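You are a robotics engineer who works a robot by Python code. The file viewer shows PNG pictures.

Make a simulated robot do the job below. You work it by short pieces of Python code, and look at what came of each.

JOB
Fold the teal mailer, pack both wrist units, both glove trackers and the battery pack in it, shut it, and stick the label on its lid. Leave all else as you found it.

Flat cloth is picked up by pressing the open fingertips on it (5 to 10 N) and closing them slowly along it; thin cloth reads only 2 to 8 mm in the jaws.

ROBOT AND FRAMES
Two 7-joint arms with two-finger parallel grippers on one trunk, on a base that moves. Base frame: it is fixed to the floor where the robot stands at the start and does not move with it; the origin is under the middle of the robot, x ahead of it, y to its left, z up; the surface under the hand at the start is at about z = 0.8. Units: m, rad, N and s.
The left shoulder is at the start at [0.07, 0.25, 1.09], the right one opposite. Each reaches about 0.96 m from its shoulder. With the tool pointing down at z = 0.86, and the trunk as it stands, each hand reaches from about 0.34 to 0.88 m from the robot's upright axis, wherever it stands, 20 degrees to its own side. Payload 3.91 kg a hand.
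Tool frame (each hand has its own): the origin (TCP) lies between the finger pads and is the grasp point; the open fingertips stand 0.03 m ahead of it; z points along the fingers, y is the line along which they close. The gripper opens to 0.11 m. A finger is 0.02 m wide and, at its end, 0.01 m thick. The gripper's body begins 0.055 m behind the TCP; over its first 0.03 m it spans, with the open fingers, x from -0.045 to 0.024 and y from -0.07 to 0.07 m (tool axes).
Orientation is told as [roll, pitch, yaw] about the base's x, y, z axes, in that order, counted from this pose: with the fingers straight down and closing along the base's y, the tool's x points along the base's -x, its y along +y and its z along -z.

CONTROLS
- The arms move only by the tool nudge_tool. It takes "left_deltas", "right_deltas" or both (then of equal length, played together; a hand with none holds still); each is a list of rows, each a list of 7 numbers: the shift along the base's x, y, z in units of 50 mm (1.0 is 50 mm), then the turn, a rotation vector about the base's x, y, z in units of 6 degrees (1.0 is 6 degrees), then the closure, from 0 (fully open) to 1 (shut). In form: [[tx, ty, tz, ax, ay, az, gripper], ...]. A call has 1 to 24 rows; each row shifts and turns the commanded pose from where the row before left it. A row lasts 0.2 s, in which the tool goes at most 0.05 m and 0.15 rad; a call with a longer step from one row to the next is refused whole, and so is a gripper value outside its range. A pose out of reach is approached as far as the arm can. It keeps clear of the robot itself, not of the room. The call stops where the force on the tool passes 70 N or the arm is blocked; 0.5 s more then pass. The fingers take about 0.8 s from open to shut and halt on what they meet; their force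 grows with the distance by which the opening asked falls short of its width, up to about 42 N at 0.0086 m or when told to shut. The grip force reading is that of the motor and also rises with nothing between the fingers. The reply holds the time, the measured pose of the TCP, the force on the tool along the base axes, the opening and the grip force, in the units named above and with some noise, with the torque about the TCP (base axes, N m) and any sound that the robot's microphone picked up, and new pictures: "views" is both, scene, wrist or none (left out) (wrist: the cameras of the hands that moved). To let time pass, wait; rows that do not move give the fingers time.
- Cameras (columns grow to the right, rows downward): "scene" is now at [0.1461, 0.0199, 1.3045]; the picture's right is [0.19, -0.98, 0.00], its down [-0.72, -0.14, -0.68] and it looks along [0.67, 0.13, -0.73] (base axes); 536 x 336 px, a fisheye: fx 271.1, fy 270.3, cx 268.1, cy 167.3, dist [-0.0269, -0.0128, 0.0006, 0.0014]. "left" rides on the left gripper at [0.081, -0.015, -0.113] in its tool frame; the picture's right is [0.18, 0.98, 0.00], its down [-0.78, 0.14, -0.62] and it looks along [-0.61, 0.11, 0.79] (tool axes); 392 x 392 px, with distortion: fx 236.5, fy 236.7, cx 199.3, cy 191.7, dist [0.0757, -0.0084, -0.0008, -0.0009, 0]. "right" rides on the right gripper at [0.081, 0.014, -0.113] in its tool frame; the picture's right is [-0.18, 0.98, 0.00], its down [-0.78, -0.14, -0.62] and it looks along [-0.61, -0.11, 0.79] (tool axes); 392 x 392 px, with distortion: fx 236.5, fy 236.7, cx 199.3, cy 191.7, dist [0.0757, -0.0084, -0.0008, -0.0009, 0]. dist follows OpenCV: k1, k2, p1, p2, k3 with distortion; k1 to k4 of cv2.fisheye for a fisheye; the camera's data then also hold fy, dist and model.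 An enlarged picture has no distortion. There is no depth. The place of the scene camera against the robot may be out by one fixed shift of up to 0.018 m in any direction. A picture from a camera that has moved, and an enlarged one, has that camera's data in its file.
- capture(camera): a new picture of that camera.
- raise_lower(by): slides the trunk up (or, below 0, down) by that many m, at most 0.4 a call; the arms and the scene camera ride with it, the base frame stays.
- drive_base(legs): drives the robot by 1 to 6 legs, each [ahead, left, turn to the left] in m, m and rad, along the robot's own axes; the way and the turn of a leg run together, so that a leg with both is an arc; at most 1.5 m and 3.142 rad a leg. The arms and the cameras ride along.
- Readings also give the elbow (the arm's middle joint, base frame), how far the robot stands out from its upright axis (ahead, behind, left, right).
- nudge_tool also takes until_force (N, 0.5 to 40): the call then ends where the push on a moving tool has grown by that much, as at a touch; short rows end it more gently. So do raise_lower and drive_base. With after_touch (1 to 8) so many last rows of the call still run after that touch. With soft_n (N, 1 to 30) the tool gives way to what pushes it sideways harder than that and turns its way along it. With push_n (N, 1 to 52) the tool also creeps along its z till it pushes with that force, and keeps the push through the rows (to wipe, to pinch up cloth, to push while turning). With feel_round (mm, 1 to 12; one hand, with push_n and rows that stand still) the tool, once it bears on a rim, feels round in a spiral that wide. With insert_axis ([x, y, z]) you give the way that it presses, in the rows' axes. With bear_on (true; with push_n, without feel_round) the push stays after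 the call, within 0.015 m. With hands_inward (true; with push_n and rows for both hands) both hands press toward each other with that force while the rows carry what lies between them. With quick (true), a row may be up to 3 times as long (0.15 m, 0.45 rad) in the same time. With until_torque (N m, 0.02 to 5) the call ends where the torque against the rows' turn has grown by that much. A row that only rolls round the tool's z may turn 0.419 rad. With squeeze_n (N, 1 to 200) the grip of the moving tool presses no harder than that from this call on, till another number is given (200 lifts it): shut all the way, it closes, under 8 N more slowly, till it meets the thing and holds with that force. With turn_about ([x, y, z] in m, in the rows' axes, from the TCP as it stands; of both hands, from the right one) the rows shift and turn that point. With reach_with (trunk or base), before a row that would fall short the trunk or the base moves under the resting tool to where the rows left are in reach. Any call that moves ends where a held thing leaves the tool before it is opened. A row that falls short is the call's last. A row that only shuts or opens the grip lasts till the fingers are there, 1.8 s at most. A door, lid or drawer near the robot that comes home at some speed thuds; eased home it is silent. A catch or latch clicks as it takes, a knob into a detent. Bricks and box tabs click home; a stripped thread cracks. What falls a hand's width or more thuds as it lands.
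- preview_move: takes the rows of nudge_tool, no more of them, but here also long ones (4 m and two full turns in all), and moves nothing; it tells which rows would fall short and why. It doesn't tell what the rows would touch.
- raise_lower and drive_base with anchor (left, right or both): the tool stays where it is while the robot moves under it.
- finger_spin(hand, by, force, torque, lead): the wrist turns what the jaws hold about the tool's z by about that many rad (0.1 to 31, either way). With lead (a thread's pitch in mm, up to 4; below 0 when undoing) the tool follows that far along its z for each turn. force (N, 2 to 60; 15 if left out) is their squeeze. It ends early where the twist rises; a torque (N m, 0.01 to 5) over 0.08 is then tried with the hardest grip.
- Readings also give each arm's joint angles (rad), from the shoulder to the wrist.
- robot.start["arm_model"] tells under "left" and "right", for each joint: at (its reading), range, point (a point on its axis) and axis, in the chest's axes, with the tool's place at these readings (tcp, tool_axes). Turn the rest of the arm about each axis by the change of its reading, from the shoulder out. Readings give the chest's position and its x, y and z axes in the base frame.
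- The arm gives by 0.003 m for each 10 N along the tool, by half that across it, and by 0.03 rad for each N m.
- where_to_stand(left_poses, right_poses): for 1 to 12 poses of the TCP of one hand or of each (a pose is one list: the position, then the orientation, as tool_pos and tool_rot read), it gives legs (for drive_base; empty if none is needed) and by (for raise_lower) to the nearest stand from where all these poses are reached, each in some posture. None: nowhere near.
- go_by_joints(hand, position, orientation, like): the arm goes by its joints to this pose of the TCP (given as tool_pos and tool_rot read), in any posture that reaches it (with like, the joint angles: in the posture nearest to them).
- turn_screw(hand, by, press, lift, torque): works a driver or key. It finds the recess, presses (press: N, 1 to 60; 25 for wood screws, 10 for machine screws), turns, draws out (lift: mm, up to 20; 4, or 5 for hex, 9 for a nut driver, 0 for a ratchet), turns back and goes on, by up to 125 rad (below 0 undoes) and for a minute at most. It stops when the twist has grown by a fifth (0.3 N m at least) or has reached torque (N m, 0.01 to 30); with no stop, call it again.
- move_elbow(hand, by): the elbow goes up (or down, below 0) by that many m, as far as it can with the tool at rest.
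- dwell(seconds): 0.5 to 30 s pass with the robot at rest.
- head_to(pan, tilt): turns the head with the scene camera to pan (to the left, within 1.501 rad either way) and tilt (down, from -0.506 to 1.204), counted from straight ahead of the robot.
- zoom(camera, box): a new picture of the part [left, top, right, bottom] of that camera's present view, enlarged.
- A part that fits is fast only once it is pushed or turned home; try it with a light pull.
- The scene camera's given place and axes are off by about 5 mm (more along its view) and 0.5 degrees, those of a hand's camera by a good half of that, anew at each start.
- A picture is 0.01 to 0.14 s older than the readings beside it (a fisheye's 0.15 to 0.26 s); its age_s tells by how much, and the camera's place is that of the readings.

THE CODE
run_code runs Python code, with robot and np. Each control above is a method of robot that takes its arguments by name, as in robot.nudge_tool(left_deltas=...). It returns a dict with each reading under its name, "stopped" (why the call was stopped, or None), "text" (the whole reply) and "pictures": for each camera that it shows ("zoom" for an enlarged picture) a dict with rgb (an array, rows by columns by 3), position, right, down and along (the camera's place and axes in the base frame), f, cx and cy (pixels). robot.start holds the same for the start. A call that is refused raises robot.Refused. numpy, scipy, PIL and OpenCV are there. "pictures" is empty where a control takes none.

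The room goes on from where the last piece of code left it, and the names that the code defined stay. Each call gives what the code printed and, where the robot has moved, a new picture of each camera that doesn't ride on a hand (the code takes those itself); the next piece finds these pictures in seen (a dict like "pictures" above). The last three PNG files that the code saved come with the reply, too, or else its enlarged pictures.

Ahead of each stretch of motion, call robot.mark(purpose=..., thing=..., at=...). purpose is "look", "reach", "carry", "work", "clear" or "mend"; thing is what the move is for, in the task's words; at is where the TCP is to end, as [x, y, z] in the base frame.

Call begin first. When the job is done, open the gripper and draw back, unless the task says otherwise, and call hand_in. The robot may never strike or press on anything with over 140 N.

Request:
begin()

```text
The code runs in /workdir/runs/start0.
time: 0.0
left_tool_pos: [0.2951, 0.621, 0.9969]
left_tool_rot: [0.0, 0.002, -0.001]
left_ft_force: [0.9, -0.7, 0.1]
left_wrist_torque: [0.01, -0.04, 0.01]
left_gripper_width: 0.1098
left_gripper_force: 0.1
left_joint angles: [0.859, 2.142, -0.918, 2.026, 1.906, -1.435, -0.014]
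left_elbow: [-0.0753, 0.595, 1.2315]
right_tool_pos: [0.6514, -0.1198, 1.0106]
right_tool_rot: [-0.002, 0.002, 0.002]
right_ft_force: [-0.3, 0.4, 0.7]
right_wrist_torque: [-0.01, -0.01, -0.02]
right_gripper_width: 0.1097
right_gripper_force: 0.0
right_joint angles: [1.573, 0.452, -1.279, 1.452, -1.606, 1.861, -2.147]
right_elbow: [0.4388, -0.4107, 1.0973]
trunk travel left (down, up): [-0.525, 0.415]
robot x, y, heading: [0.0034, -0.0027, -0.0]
stands out: [0.705, 0.29, 0.691, 0.488]
chest position: [0.0034, 0.0008, 1.0885]
chest axes: [[1.0, 0.0, -0.0028], [0.0, 1.0, -0.0014], [0.0028, 0.0014, 1.0]]
head pan, tilt: [0.194, 0.822]
at 0 s; pictures: scene
```

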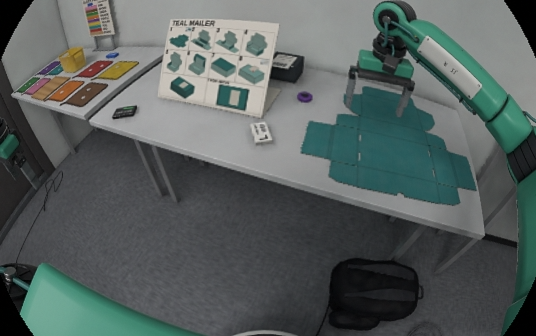

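```python
import numpy as np, cv2
from PIL import Image
print(robot.start.keys())
print(robot.start['arm_model'])
p=robot.start['pictures']['scene']
print({k:v for k,v in p.items() if k!='rgb'})
r=robot.zoom(camera='scene',box=[150,10,290,120])
print(r['text'])
r=robot.zoom(camera='scene',box=[290,70,490,220])
r=robot.zoom(camera='scene',box=[0,0,170,140])
```

```text
dict_keys(['stopped', 'text', 'time', 'left_tool_pos', 'left_tool_rot', 'left_ft_force', 'left_wrist_torque', 'left_gripper_width', 'left_gripper_force', 'left_joint angles', 'left_elbow', 'right_tool_pos', 'right_tool_rot', 'right_ft_force', 'right_wrist_torque', 'right_gripper_width', 'right_gripper_force', 'right_joint angles', 'right_elbow', 'trunk travel left (down, up)', 'robot x, y, heading', 'stands out', 'chest position', 'chest axes', 'head pan, tilt', 'pictures', 'arm_model'])
{'left': {'at': [0.85905, 2.14117, -0.91752, 2.0265, 1.9066, -1.43466, -0.01466], 'range': [[-1.15192, 2.96706], [-0.40143, 2.56563], [-2.56563, 2.56563], [0.03491, 2.51327], [-2.86234, 2.86234], [-2.00713, 2.00713], [-3.00197, 3.00197]], 'point': [[0.067, 0.1729, 0.0008], [0.067, 0.2485, 0.0009], [0.0178, 0.3494, 0.0432], [-0.0789, 0.5935, 0.1425], [0.0391, 0.6142, 0.1335], [0.2885, 0.6179, 0.1006], [0.2887, 0.618, 0.0456]], 'axis': [[0.0, -1.0, -0.0014], [0.651, -0.0011, 0.7591], [0.4098, -0.8412, -0.3527], [-0.1286, 0.3295, -0.9354], [-0.9913, -0.0148, 0.1311], [0.0146, -0.9999, -0.002], [-0.0047, -0.002, 1.0]], 'slides': [False, False, False, False, False, False, False], 'tcp': [0.2893, 0.6183, -0.0894], 'tool_axes': [[-1.0, 0.0, -0.0047], [0.0, 1.0, 0.002], [0.0047, 0.002, -1.0]]}, 'right': {'at': [1.57324, 0.45256, -1.27985, 1.45159, -1.60553, 1.85982, -2.14745], 'range': [[-1.15192, 2.96706], [-0.40143, 2.56563], [-2.56563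, 2.56563], [0.03491, 2.51327], [-2.86234, 2.86234], [-2.00713, 2.00713], [-3.00197, 3.00197]], 'point': [[0.067, -0.1759, 0.0003], [0.067, -0.2515, 0.0002], [0.1749, -0.304, 0.0007], [0.4351, -0.4092, 0.0076], [0.5136, -0.3249, 0.0412], [0.6448, -0.1228, 0.1138], [0.6451, -0.1227, 0.0588]], 'axis': [[0.0, -1.0, -0.0014], [0.0053, 0.0014, -1.0], [0.8993, -0.4372, 0.0041], [-0.1305, -0.2593, 0.9569], [0.5213, 0.8031, 0.2887], [-0.8383, 0.5452, -0.0029], [0.0046, 0.0017, -1.0]], 'slides': [False, False, False, False, False, False, False], 'tcp': [0.6457, -0.1225, -0.0762], 'tool_axes': [[-1.0, -0.0001, -0.0046], [-0.0001, 1.0, 0.0017], [0.0046, 0.0017, -1.0]]}}
{'position': array([0.1461, 0.0199, 1.3045]), 'right': array([ 1.917e-01, -9.815e-01,  9.000e-04]), 'down': array([-0.7212, -0.1415, -0.6782]), 'along': array([ 0.6657,  0.1294, -0.7349]), 'f': 271.1, 'cx': 268.1, 'cy': 167.3, 'fy': 270.3, 'dist': array([-0.0269, -0.0128,  0.0006,  0.0014]), 'model': 'fisheye', 'age_s': 0.206}
3.09 times; it has an f, cx and cy of its own
at 0 s; pictures: 002_zoom.png, 003_zoom.png, 004_zoom.png
```

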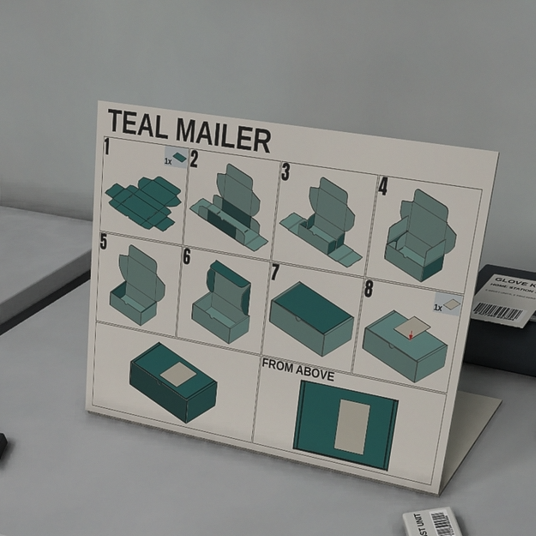

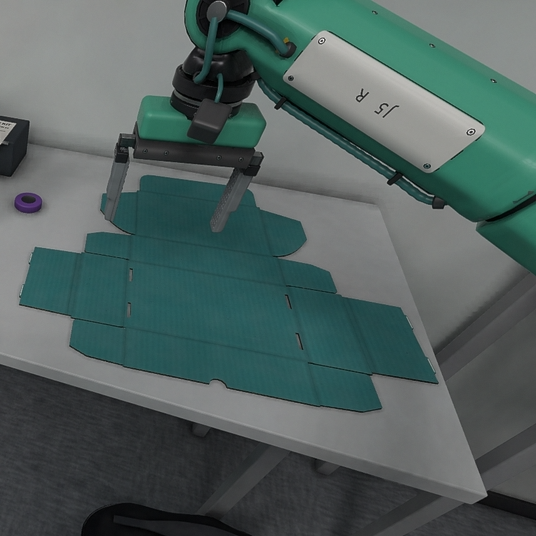

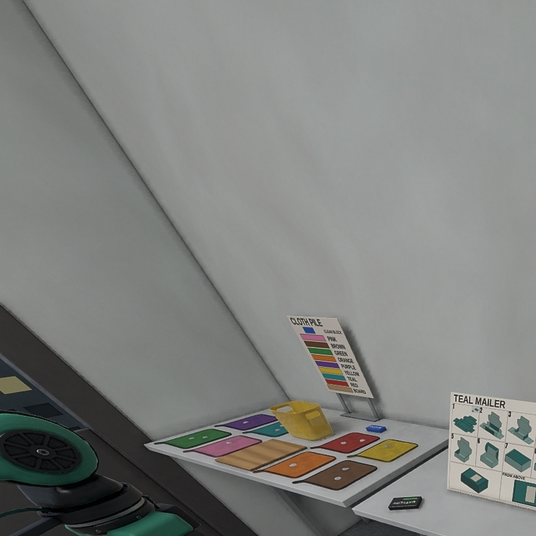

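```python
r=robot.zoom(camera='scene',box=[160,22,225,87])
r=robot.zoom(camera='scene',box=[212,25,277,90])
r=robot.zoom(camera='scene',box=[160,60,275,120])
```

```text
at 0 s; pictures: 005_zoom.png, 006_zoom.png, 007_zoom.png
```

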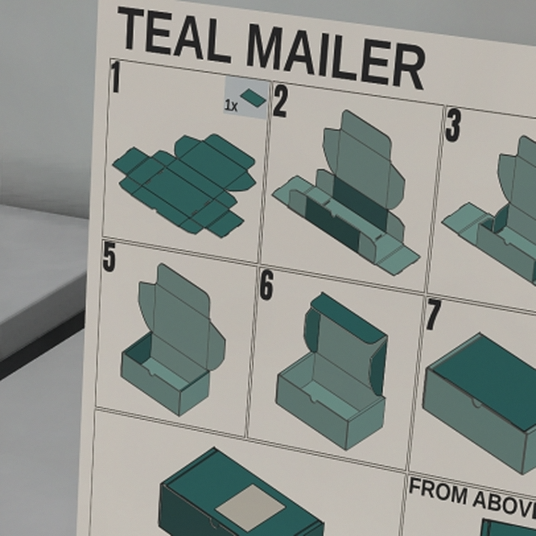

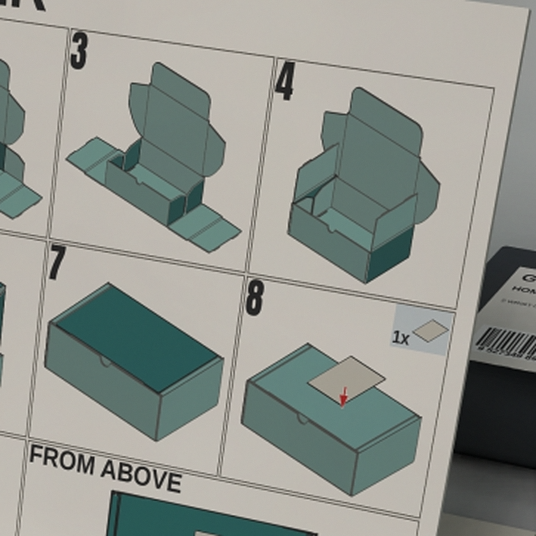

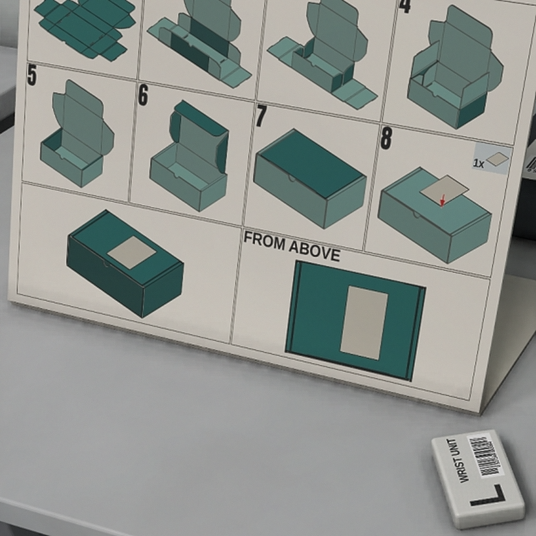

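```python
r=robot.zoom(camera='scene',box=[255,40,335,120])
r=robot.zoom(camera='scene',box=[85,70,165,150])
a=robot.capture(camera='left'); b=robot.capture(camera='right')
Image.fromarray(np.hstack([a['pictures']['left']['rgb'],b['pictures']['right']['rgb']])).resize((1568,784),Image.LANCZOS).save('hands.png')
print({k:v for k,v in b['pictures']['right'].items() if k!='rgb'})
```

```text
{'position': array([ 0.5701, -0.104 ,  1.1218]), 'right': array([ 0.1777,  0.9841, -0.    ]), 'down': array([ 0.7759, -0.1401,  0.6151]), 'along': array([ 0.6053, -0.1093, -0.7885]), 'f': 236.5, 'cx': 199.3, 'cy': 191.7, 'fy': 236.7, 'dist': array([ 0.0757, -0.0084, -0.0008, -0.0009,  0.    ]), 'model': 'radial', 'age_s': 0.035}
at 0 s; pictures: hands.png
```

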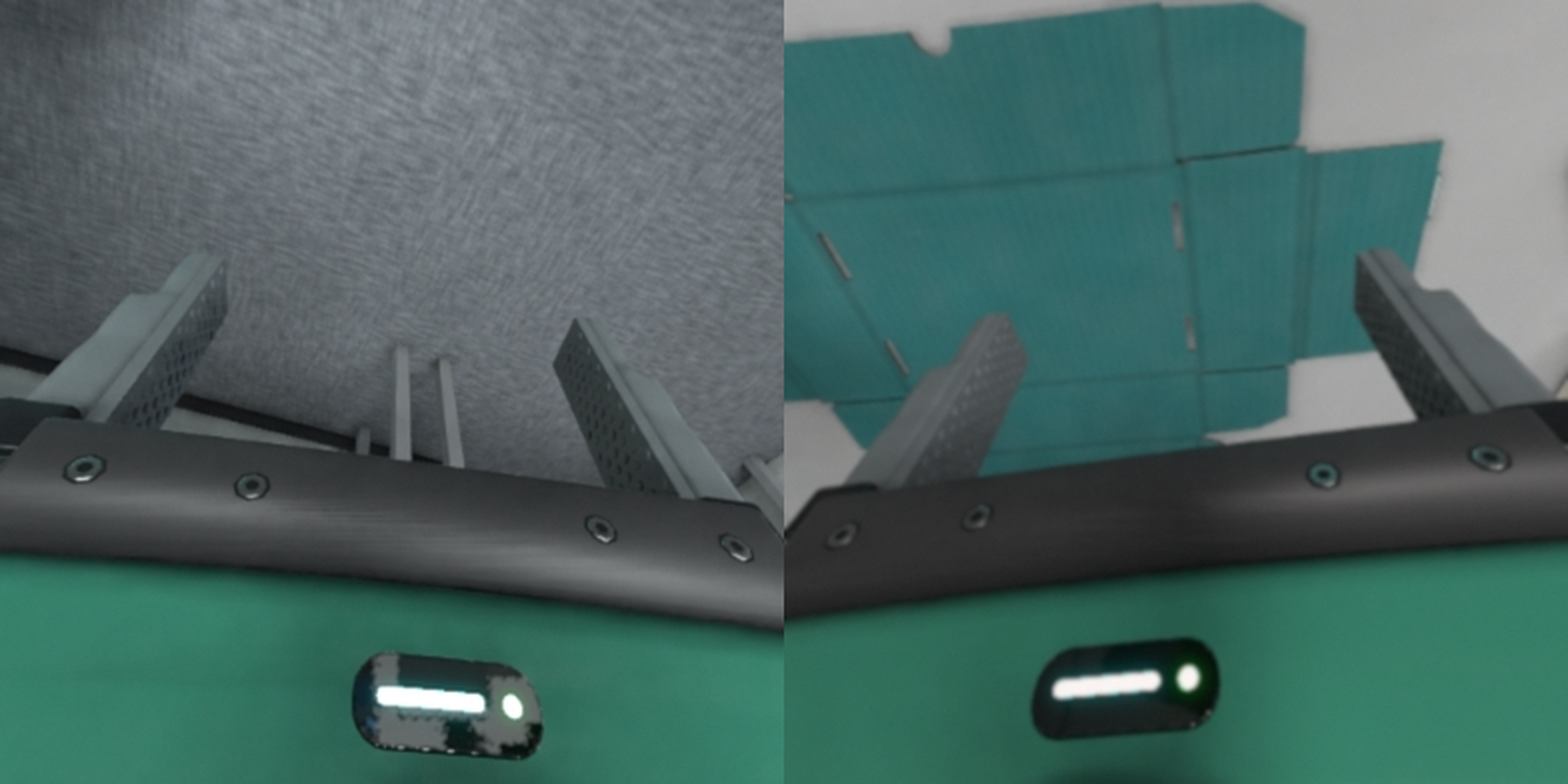

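View /workdir/runs/start0

```text
8.4M	/workdir/runs/start0
836K	/workdir/runs/start0/hands.png
4.0K	/workdir/runs/start0/now.json
4.0M	/workdir/runs/start0/pics
4.0K	/workdir/runs/start0/pics/000_left.json
184K	/workdir/runs/start0/pics/000_left.png
4.0K	/workdir/runs/start0/pics/000_right.json
160K	/workdir/runs/start0/pics/000_right.png
4.0K	/workdir/runs/start0/pics/000_scene.json
244K	/workdir/runs/start0/pics/000_scene.png
4.0K	/workdir/runs/start0/pics/001_scene.json
244K	/workdir/runs/start0/pics/001_scene.png
4.0K	/workdir/runs/start0/pics/002_zoom.json
352K	/workdir/runs/start0/pics/002_zoom.png
4.0K	/workdir/runs/start0/pics/003_zoom.json
356K	/workdir/runs/start0/pics/003_zoom.png
4.0K	/workdir/runs/start0/pics/004_zoom.json
328K	/workdir/runs/start0/pics/004_zoom.png
4.0K	/workdir/runs/start0/pics/005_zoom.json
364K	/workdir/runs/start0/pics/005_zoom.png
4.0K	/workdir/runs/start0/pics/006_zoom.json
360K	/workdir/runs/start0/pics/006_zoom.png
4.0K	/workdir/runs/start0/pics/007_zoom.json
372K	/workdir/runs/start0/pics/007_zoom.png
4.0K	/workdir/runs/start0/pics/008_zoom.json
320K	/workdir/runs/start0/pics/008_zoom.png
4.0K	/workdir/runs/start0/pics/009_zoom.json
340K	/workdir/runs/start0/pics/009_zoom.png
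4.0K	/workdir/runs/start0/pics/010_left.json
184K	/workdir/runs/start0/pics/010_left.png
4.0K	/workdir/runs/start0/pics/011_right.json
160K	/workdir/runs/start0/pics/011_right.png
0	/workdir/runs/start0/printed.txt
```

```python
r=robot.zoom(camera='scene',box=[255,40,335,120])
r=robot.zoom(camera='scene',box=[85,70,165,150])
r=robot.zoom(camera='scene',box=[60,10,510,300])
```

```text
at 0 s; pictures: 012_zoom.png, 013_zoom.png, 014_zoom.png
```

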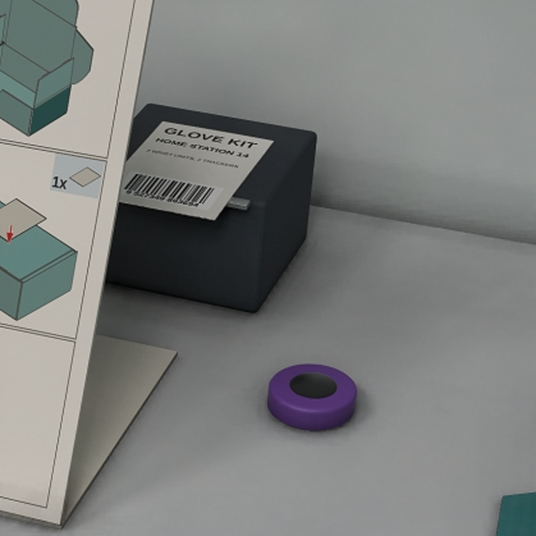

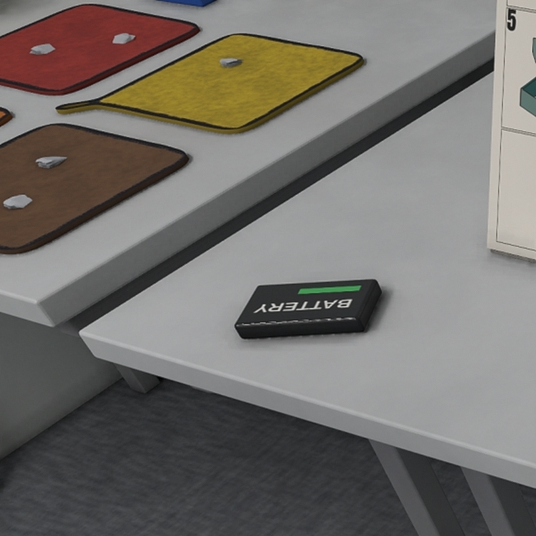

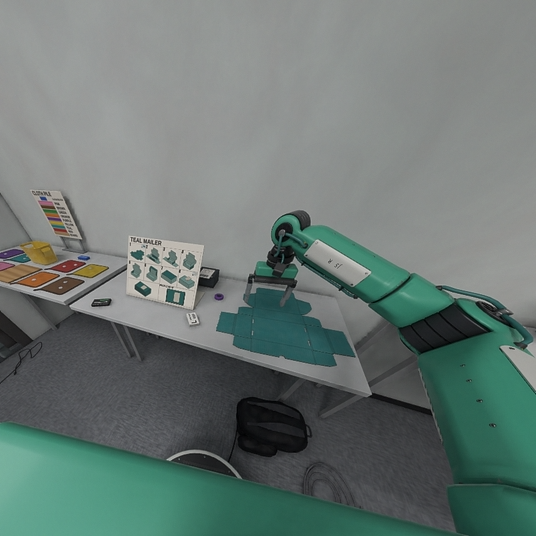

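```python
import json
def ray(p,u,v):
    f=p['f']; fy=p.get('fy',f)
    K=np.array([[f,0,p['cx']],[0,fy,p['cy']],[0,0,1.]])
    pt=np.array([[[u,v]]],float)
    m=p.get('model')
    if m=='fisheye':
        x,y=cv2.fisheye.undistortPoints(pt,K,np.array(p['dist'],float))[0,0]
    elif m=='radial':
        x,y=cv2.undistortPoints(pt,K,np.array(p['dist'],float))[0,0]
    else:
        x,y=(u-p['cx'])/f,(v-p['cy'])/fy
    d=x*np.array(p['right'])+y*np.array(p['down'])+np.array(p['along'])
    return np.array(p['position'],float),d/np.linalg.norm(d)
def onz(p,u,v,z):
    o,d=ray(p,u,v); t=(z-o[2])/d[2]; return o+t*d
def proj(p,P):
    P=np.atleast_2d(np.array(P,float))-np.array(p['position'])
    c=np.stack([P@np.array(p['right']),P@np.array(p['down']),P@np.array(p['along'])],1)
    f=p['f']; fy=p.get('fy',f)
    K=np.array([[f,0,p['cx']],[0,fy,p['cy']],[0,0,1.]])
    m=p.get('model')
    if m=='fisheye':
        return cv2.fisheye.projectPoints(c[None],np.zeros(3),np.zeros(3),K,np.array(p['dist'],float))[0][0]
    if m=='radial':
        return cv2.projectPoints(c,np.zeros(3),np.zeros(3),K,np.array(p['dist'],float))[0][:,0]
    return np.stack([f*c[:,0]/c[:,2]+p['cx'],fy*c[:,1]/c[:,2]+p['cy']],1)
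def tri(*obs):
    A=np.zeros((3,3));b=np.zeros(3);rs=[]
    for p,u,v in obs:
        o,d=ray(p,u,v);M=np.eye(3)-np.outer(d,d);A+=M;b+=M@o;rs.append((o,M))
    X=np.linalg.solve(A,b)
    return X,[float(np.linalg.norm(M@(X-o))) for o,M in rs]
def ortho(p,x0,x1,y0,y1,z,res=0.001,grid=0.05):
    # picture: up = +x, left = +y
    xs=np.arange(x1,x0,-res); ys=np.arange(y1,y0,-res)
    X,Y=np.meshgrid(xs,ys,indexing='ij')
    P=np.stack([X.ravel(),Y.ravel(),np.full(X.size,z)],1)
    uv=proj(p,P).reshape(X.shape+(2,)).astype(np.float32)
    im=cv2.remap(np.ascontiguousarray(p['rgb']),uv[...,0],uv[...,1],cv2.INTER_CUBIC)
    if grid:
        for x in np.arange(np.ceil(x0/grid)*grid,x1,grid):
            r=int(round((x1-x)/res)); cv2.line(im,(0,r),(8,r),(255,255,0),1); cv2.putText(im,'%.2f'%x,(10,r+4),0,0.4,(255,255,0),1)
            for y in np.arange(np.ceil(y0/grid)*grid,y1,grid):
                c=int(round((y1-y)/res)); cv2.circle(im,(c,r),1,(255,0,0),-1)
        for y in np.arange(np.ceil(y0/grid)*grid,y1,grid):
            c=int(round((y1-y)/res)); cv2.line(im,(c,0),(c,8),(255,255,0),1); cv2.putText(im,'%.2f'%y,(c-14,20),0,0.4,(255,255,0),1)
    return im
def save(im,name,s=1):
    if s!=1: im=cv2.resize(im,None,fx=s,fy=s,interpolation=cv2.INTER_CUBIC)
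    Image.fromarray(im).save(name)
S0=robot.start['pictures']['scene']
R0=b['pictures']['right']
save(ortho(S0,0.2,1.15,-0.55,1.2,0.8,res=0.00125,grid=0.1),'o1.png')
save(ortho(R0,0.4,1.0,-0.5,0.25,0.8,res=0.0008),'o2.png')
```

```text
at 0 s; pictures: o1.png, o2.png
```

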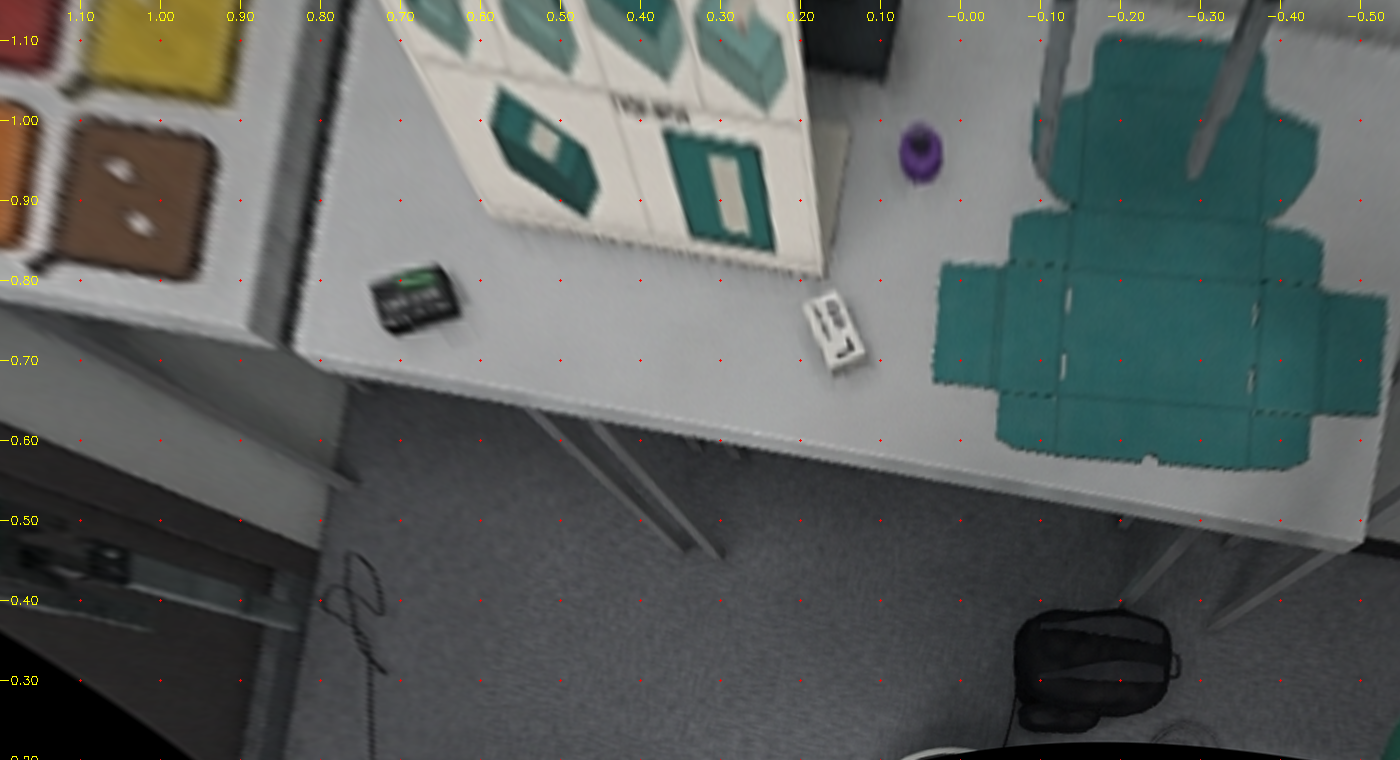

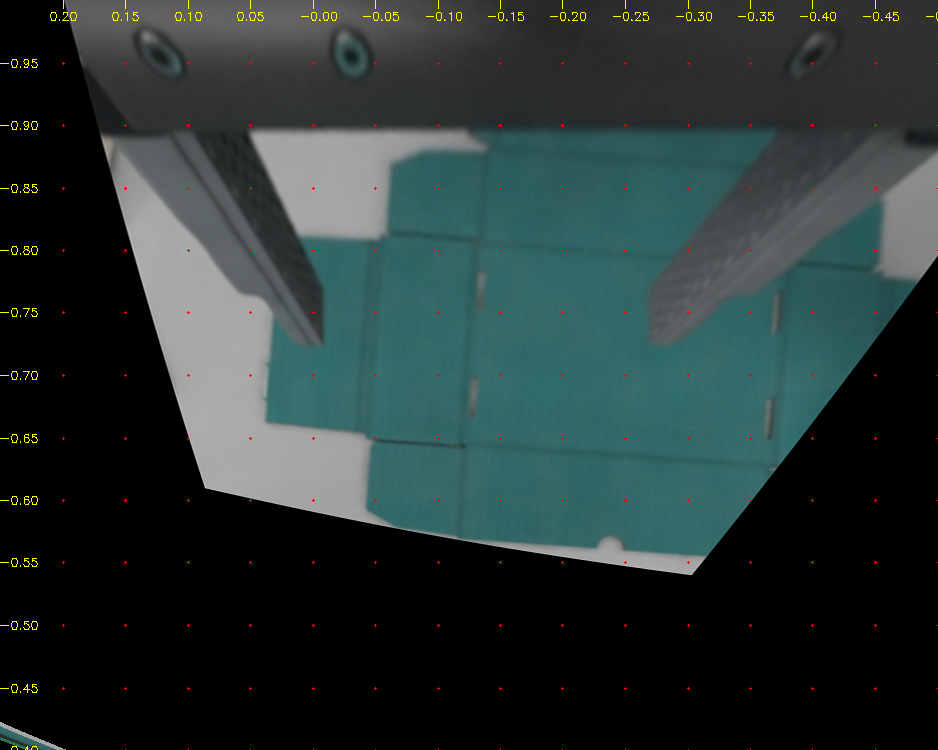

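```python
Z1=robot.zoom(camera='scene',box=[295,105,375,185])['pictures']['zoom']
Z2=robot.zoom(camera='scene',box=[400,125,490,215])['pictures']['zoom']
Z3=robot.zoom(camera='right',box=[230,0,350,120])['pictures']['zoom']
save(Z1['rgb'],'a.png',2);save(Z2['rgb'],'b.png',2);save(Z3['rgb'],'c.png',2)
print({k:v for k,v in Z1.items() if k!='rgb'})
```

```text
{'position': array([0.1461, 0.0199, 1.3045]), 'right': array([ 1.917e-01, -9.815e-01,  9.000e-04]), 'down': array([-0.7212, -0.1415, -0.6782]), 'along': array([ 0.6657,  0.1294, -0.7349]), 'f': 1635.7, 'cx': -163.3, 'cy': 415.3, 'age_s': 0.206}
at 0 s; pictures: a.png, b.png, c.png
```

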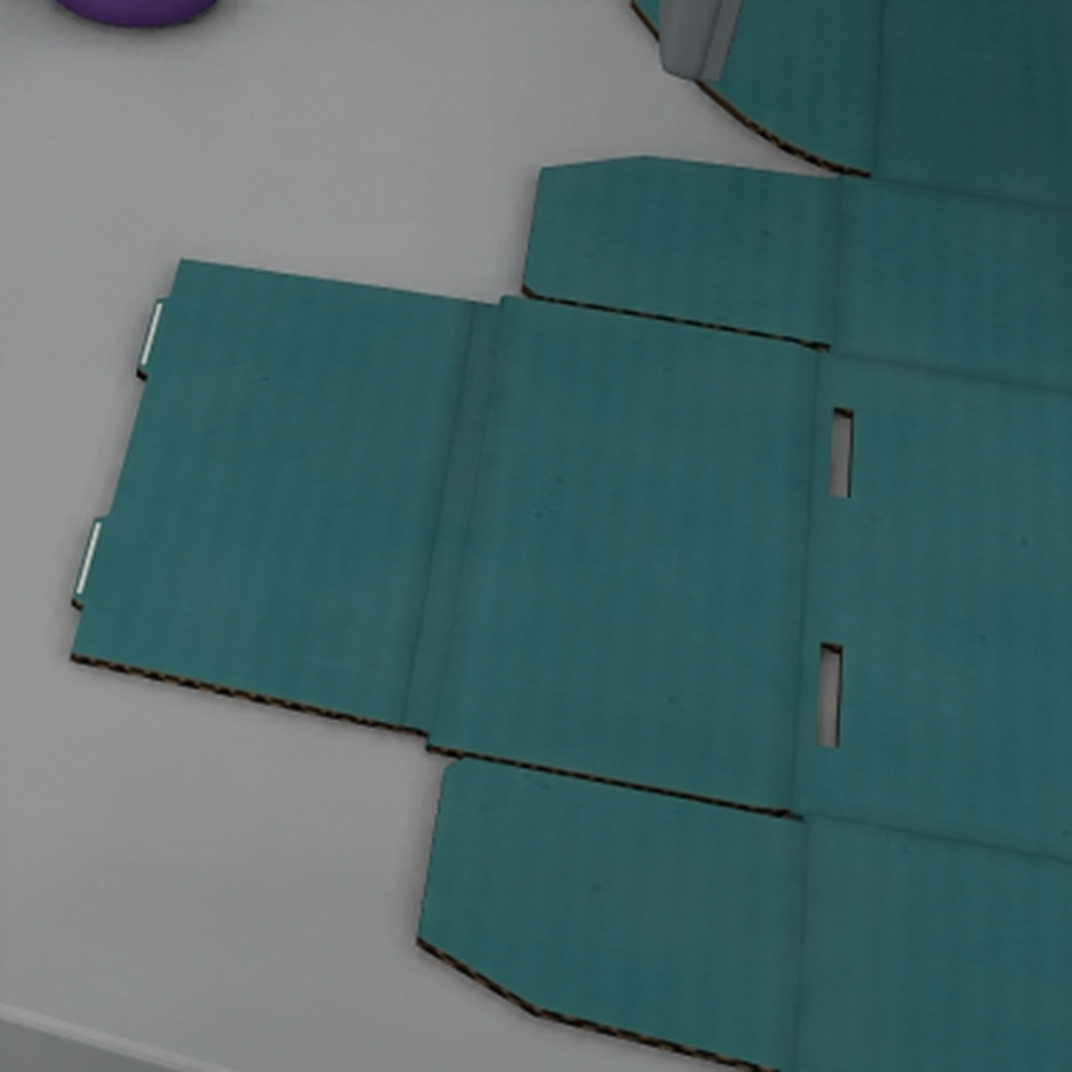

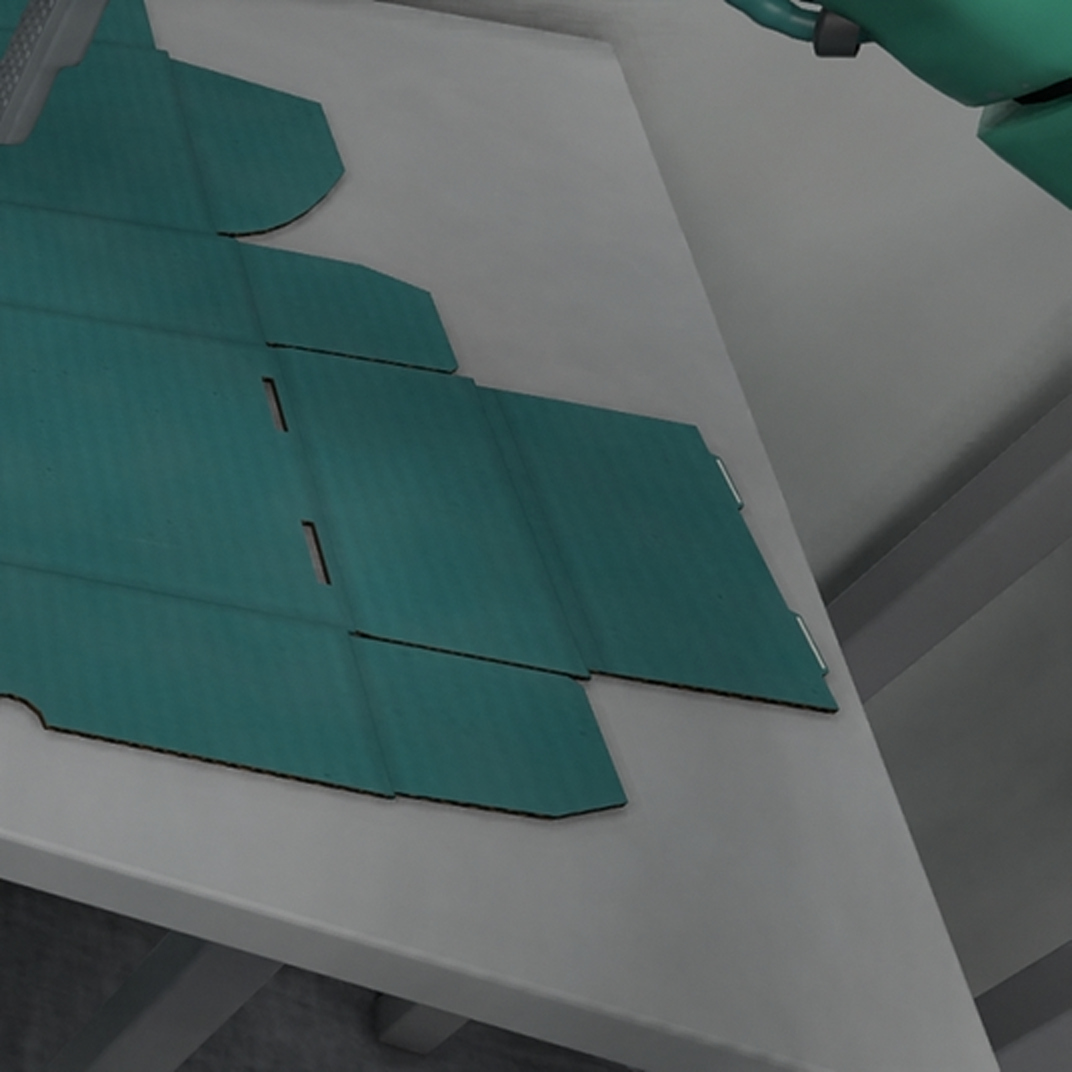

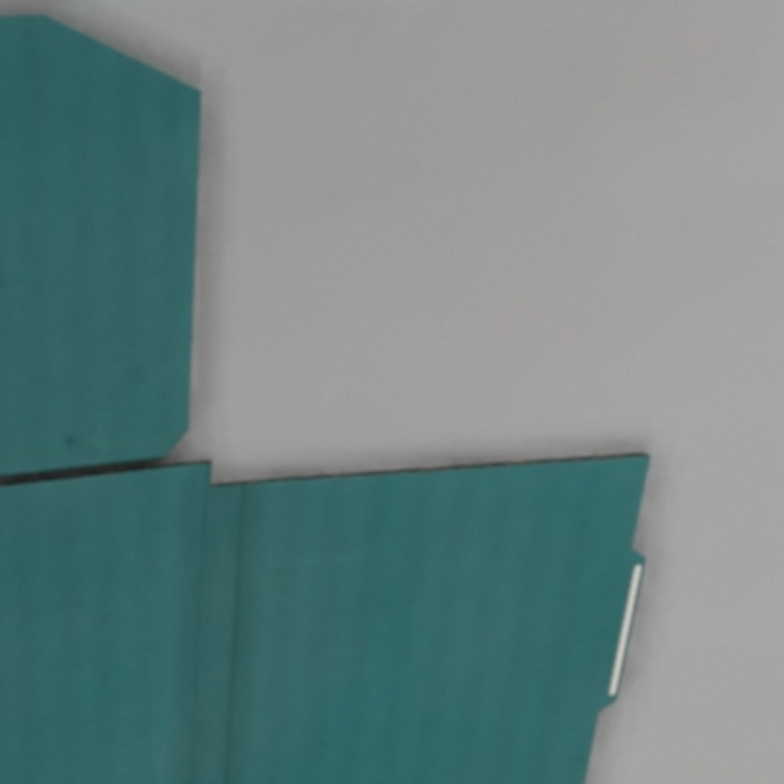

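```python
def zoomat(cam,base,P,half):
    u,v=proj(base,P)[0]
    H,W=base['rgb'].shape[:2]
    u=float(np.clip(u,half,W-half)); v=float(np.clip(v,half,H-half))
    return robot.zoom(camera=cam,box=[int(u-half),int(v-half),int(u+half),int(v+half)])['pictures']['zoom']
def mosaic(zs,x0,x1,y0,y1,z,res=0.0005,grid=0.05):
    xs=np.arange(x1,x0,-res); ys=np.arange(y1,y0,-res)
    X,Y=np.meshgrid(xs,ys,indexing='ij')
    P=np.stack([X.ravel(),Y.ravel(),np.full(X.size,z)],1)
    out=np.zeros(X.shape+(3,),np.uint8); best=np.zeros(X.shape)
    for p in zs:
        uv=proj(p,P).reshape(X.shape+(2,)).astype(np.float32)
        H,W=p['rgb'].shape[:2]
        w=np.minimum(np.minimum(uv[...,0],W-1-uv[...,0]),np.minimum(uv[...,1],H-1-uv[...,1]))
        im=cv2.remap(np.ascontiguousarray(p['rgb']),uv[...,0],uv[...,1],cv2.INTER_CUBIC)
        m=w>best; out[m]=im[m]; best[m]=w[m]
    im=out
    if grid:
        for x in np.arange(np.ceil(x0/grid)*grid,x1,grid):
            r=int(round((x1-x)/res)); cv2.putText(im,'%.2f'%x,(2,r+4),0,0.4,(255,255,0),1)
            for y in np.arange(np.ceil(y0/grid)*grid,y1,grid):
                c=int(round((y1-y)/res)); cv2.circle(im,(c,r),1,(255,0,0),-1)
        for y in np.arange(np.ceil(y0/grid)*grid,y1,grid):
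            c=int(round((y1-y)/res)); cv2.putText(im,'%.2f'%y,(c-14,12),0,0.4,(255,255,0),1)
    return im
ZS0=[zoomat('scene',S0,[x,y,0.8],42) for x in (0.6,0.78,1.0) for y in (-0.02,-0.18,-0.34,-0.48)]
save(mosaic(ZS0,0.47,1.17,-0.58,0.1,0.803),'m1.png')
ZR0=[robot.zoom(camera='right',box=[u,v,u+130,v+130])['pictures']['zoom'] for u in (0,120,240) for v in (0,115)]
save(mosaic(ZR0,0.47,1.17,-0.58,0.1,0.803),'m2.png')
```

```text
at 0 s; pictures: m1.png, m2.png
```

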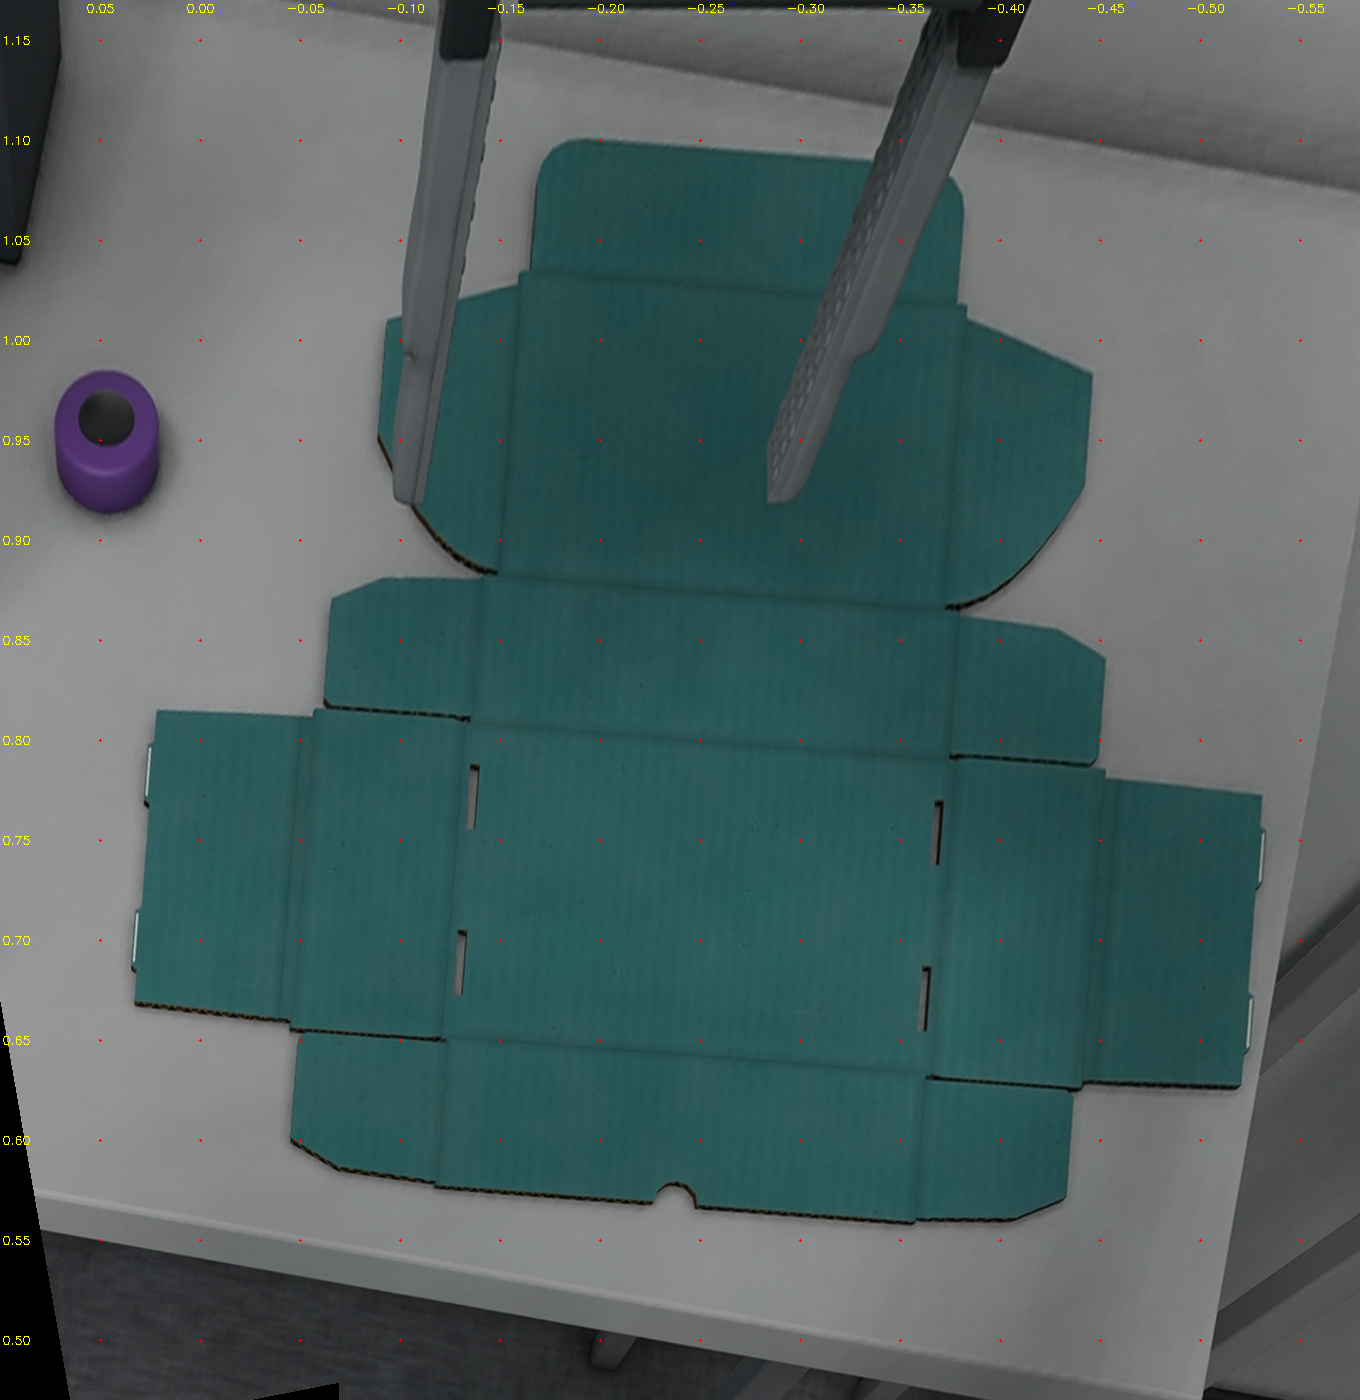

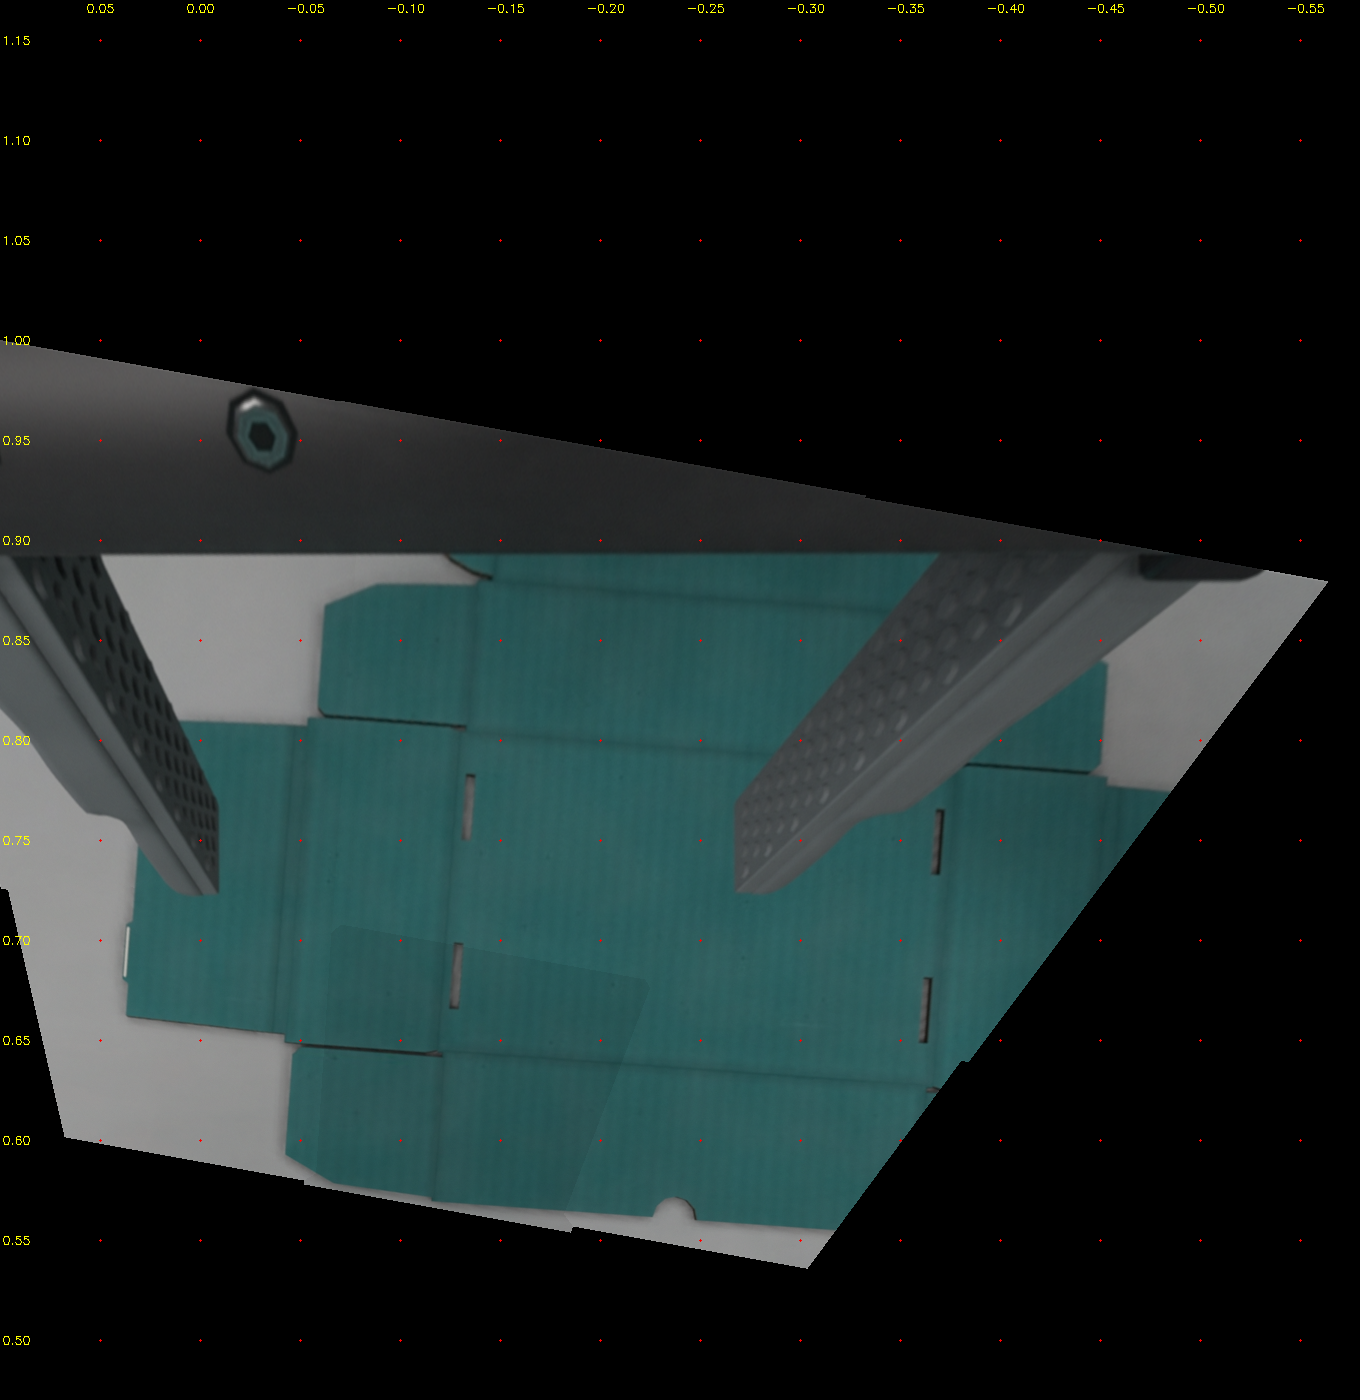

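```python
robot.mark(purpose='look',thing='the room right of the table',at=list(robot.start['right_tool_pos']))
r=robot.head_to(pan=-0.8,tilt=0.8)
S1=r['pictures']['scene']; save(S1['rgb'],'a.png',2)
print(onz(S0,375,262,0.1),onz(S0,330,320,0.05),onz(S0,420,320,0.05), onz(S0,500,243,0.0))
```

```text
[ 0.71006308 -0.41128597  0.1       ] [ 0.40387025 -0.21854884  0.05      ] [ 0.41431839 -0.69535346  0.05      ] [ 0.92792193 -1.49322919  0.        ]
at 2 s; pictures: scene, a.png
```

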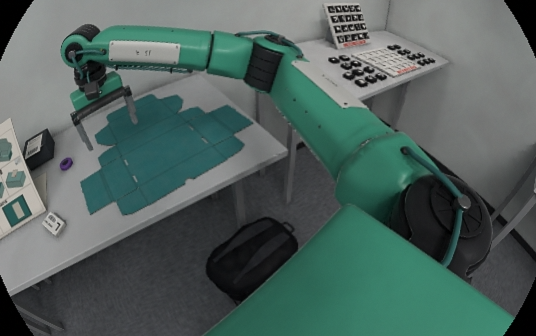

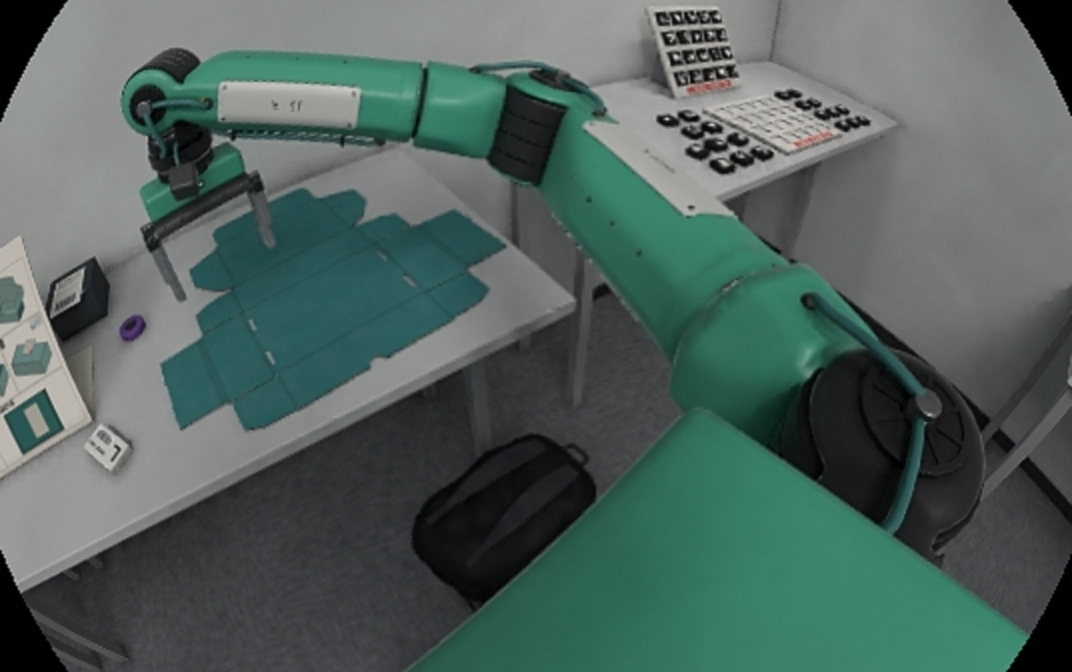

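```python
save(ortho(S1,-0.3,1.3,-1.7,0.2,0.8,res=0.002,grid=0.1),'a.png')
save(ortho(S0,-0.1,1.3,-1.3,0.8,0.0,res=0.002,grid=0.1),'b.png')
z=robot.zoom(camera='scene',box=[0,110,100,210])['pictures']['zoom']; save(z['rgb'],'c.png',1.5)
print(onz(S1,288,204,0.0),onz(S1,242,226,0.0))
```

```text
[ 0.70068607 -0.83945288  0.        ] [ 0.78228825 -0.54183804  0.        ]
at 2 s; pictures: a.png, b.png, c.png
```

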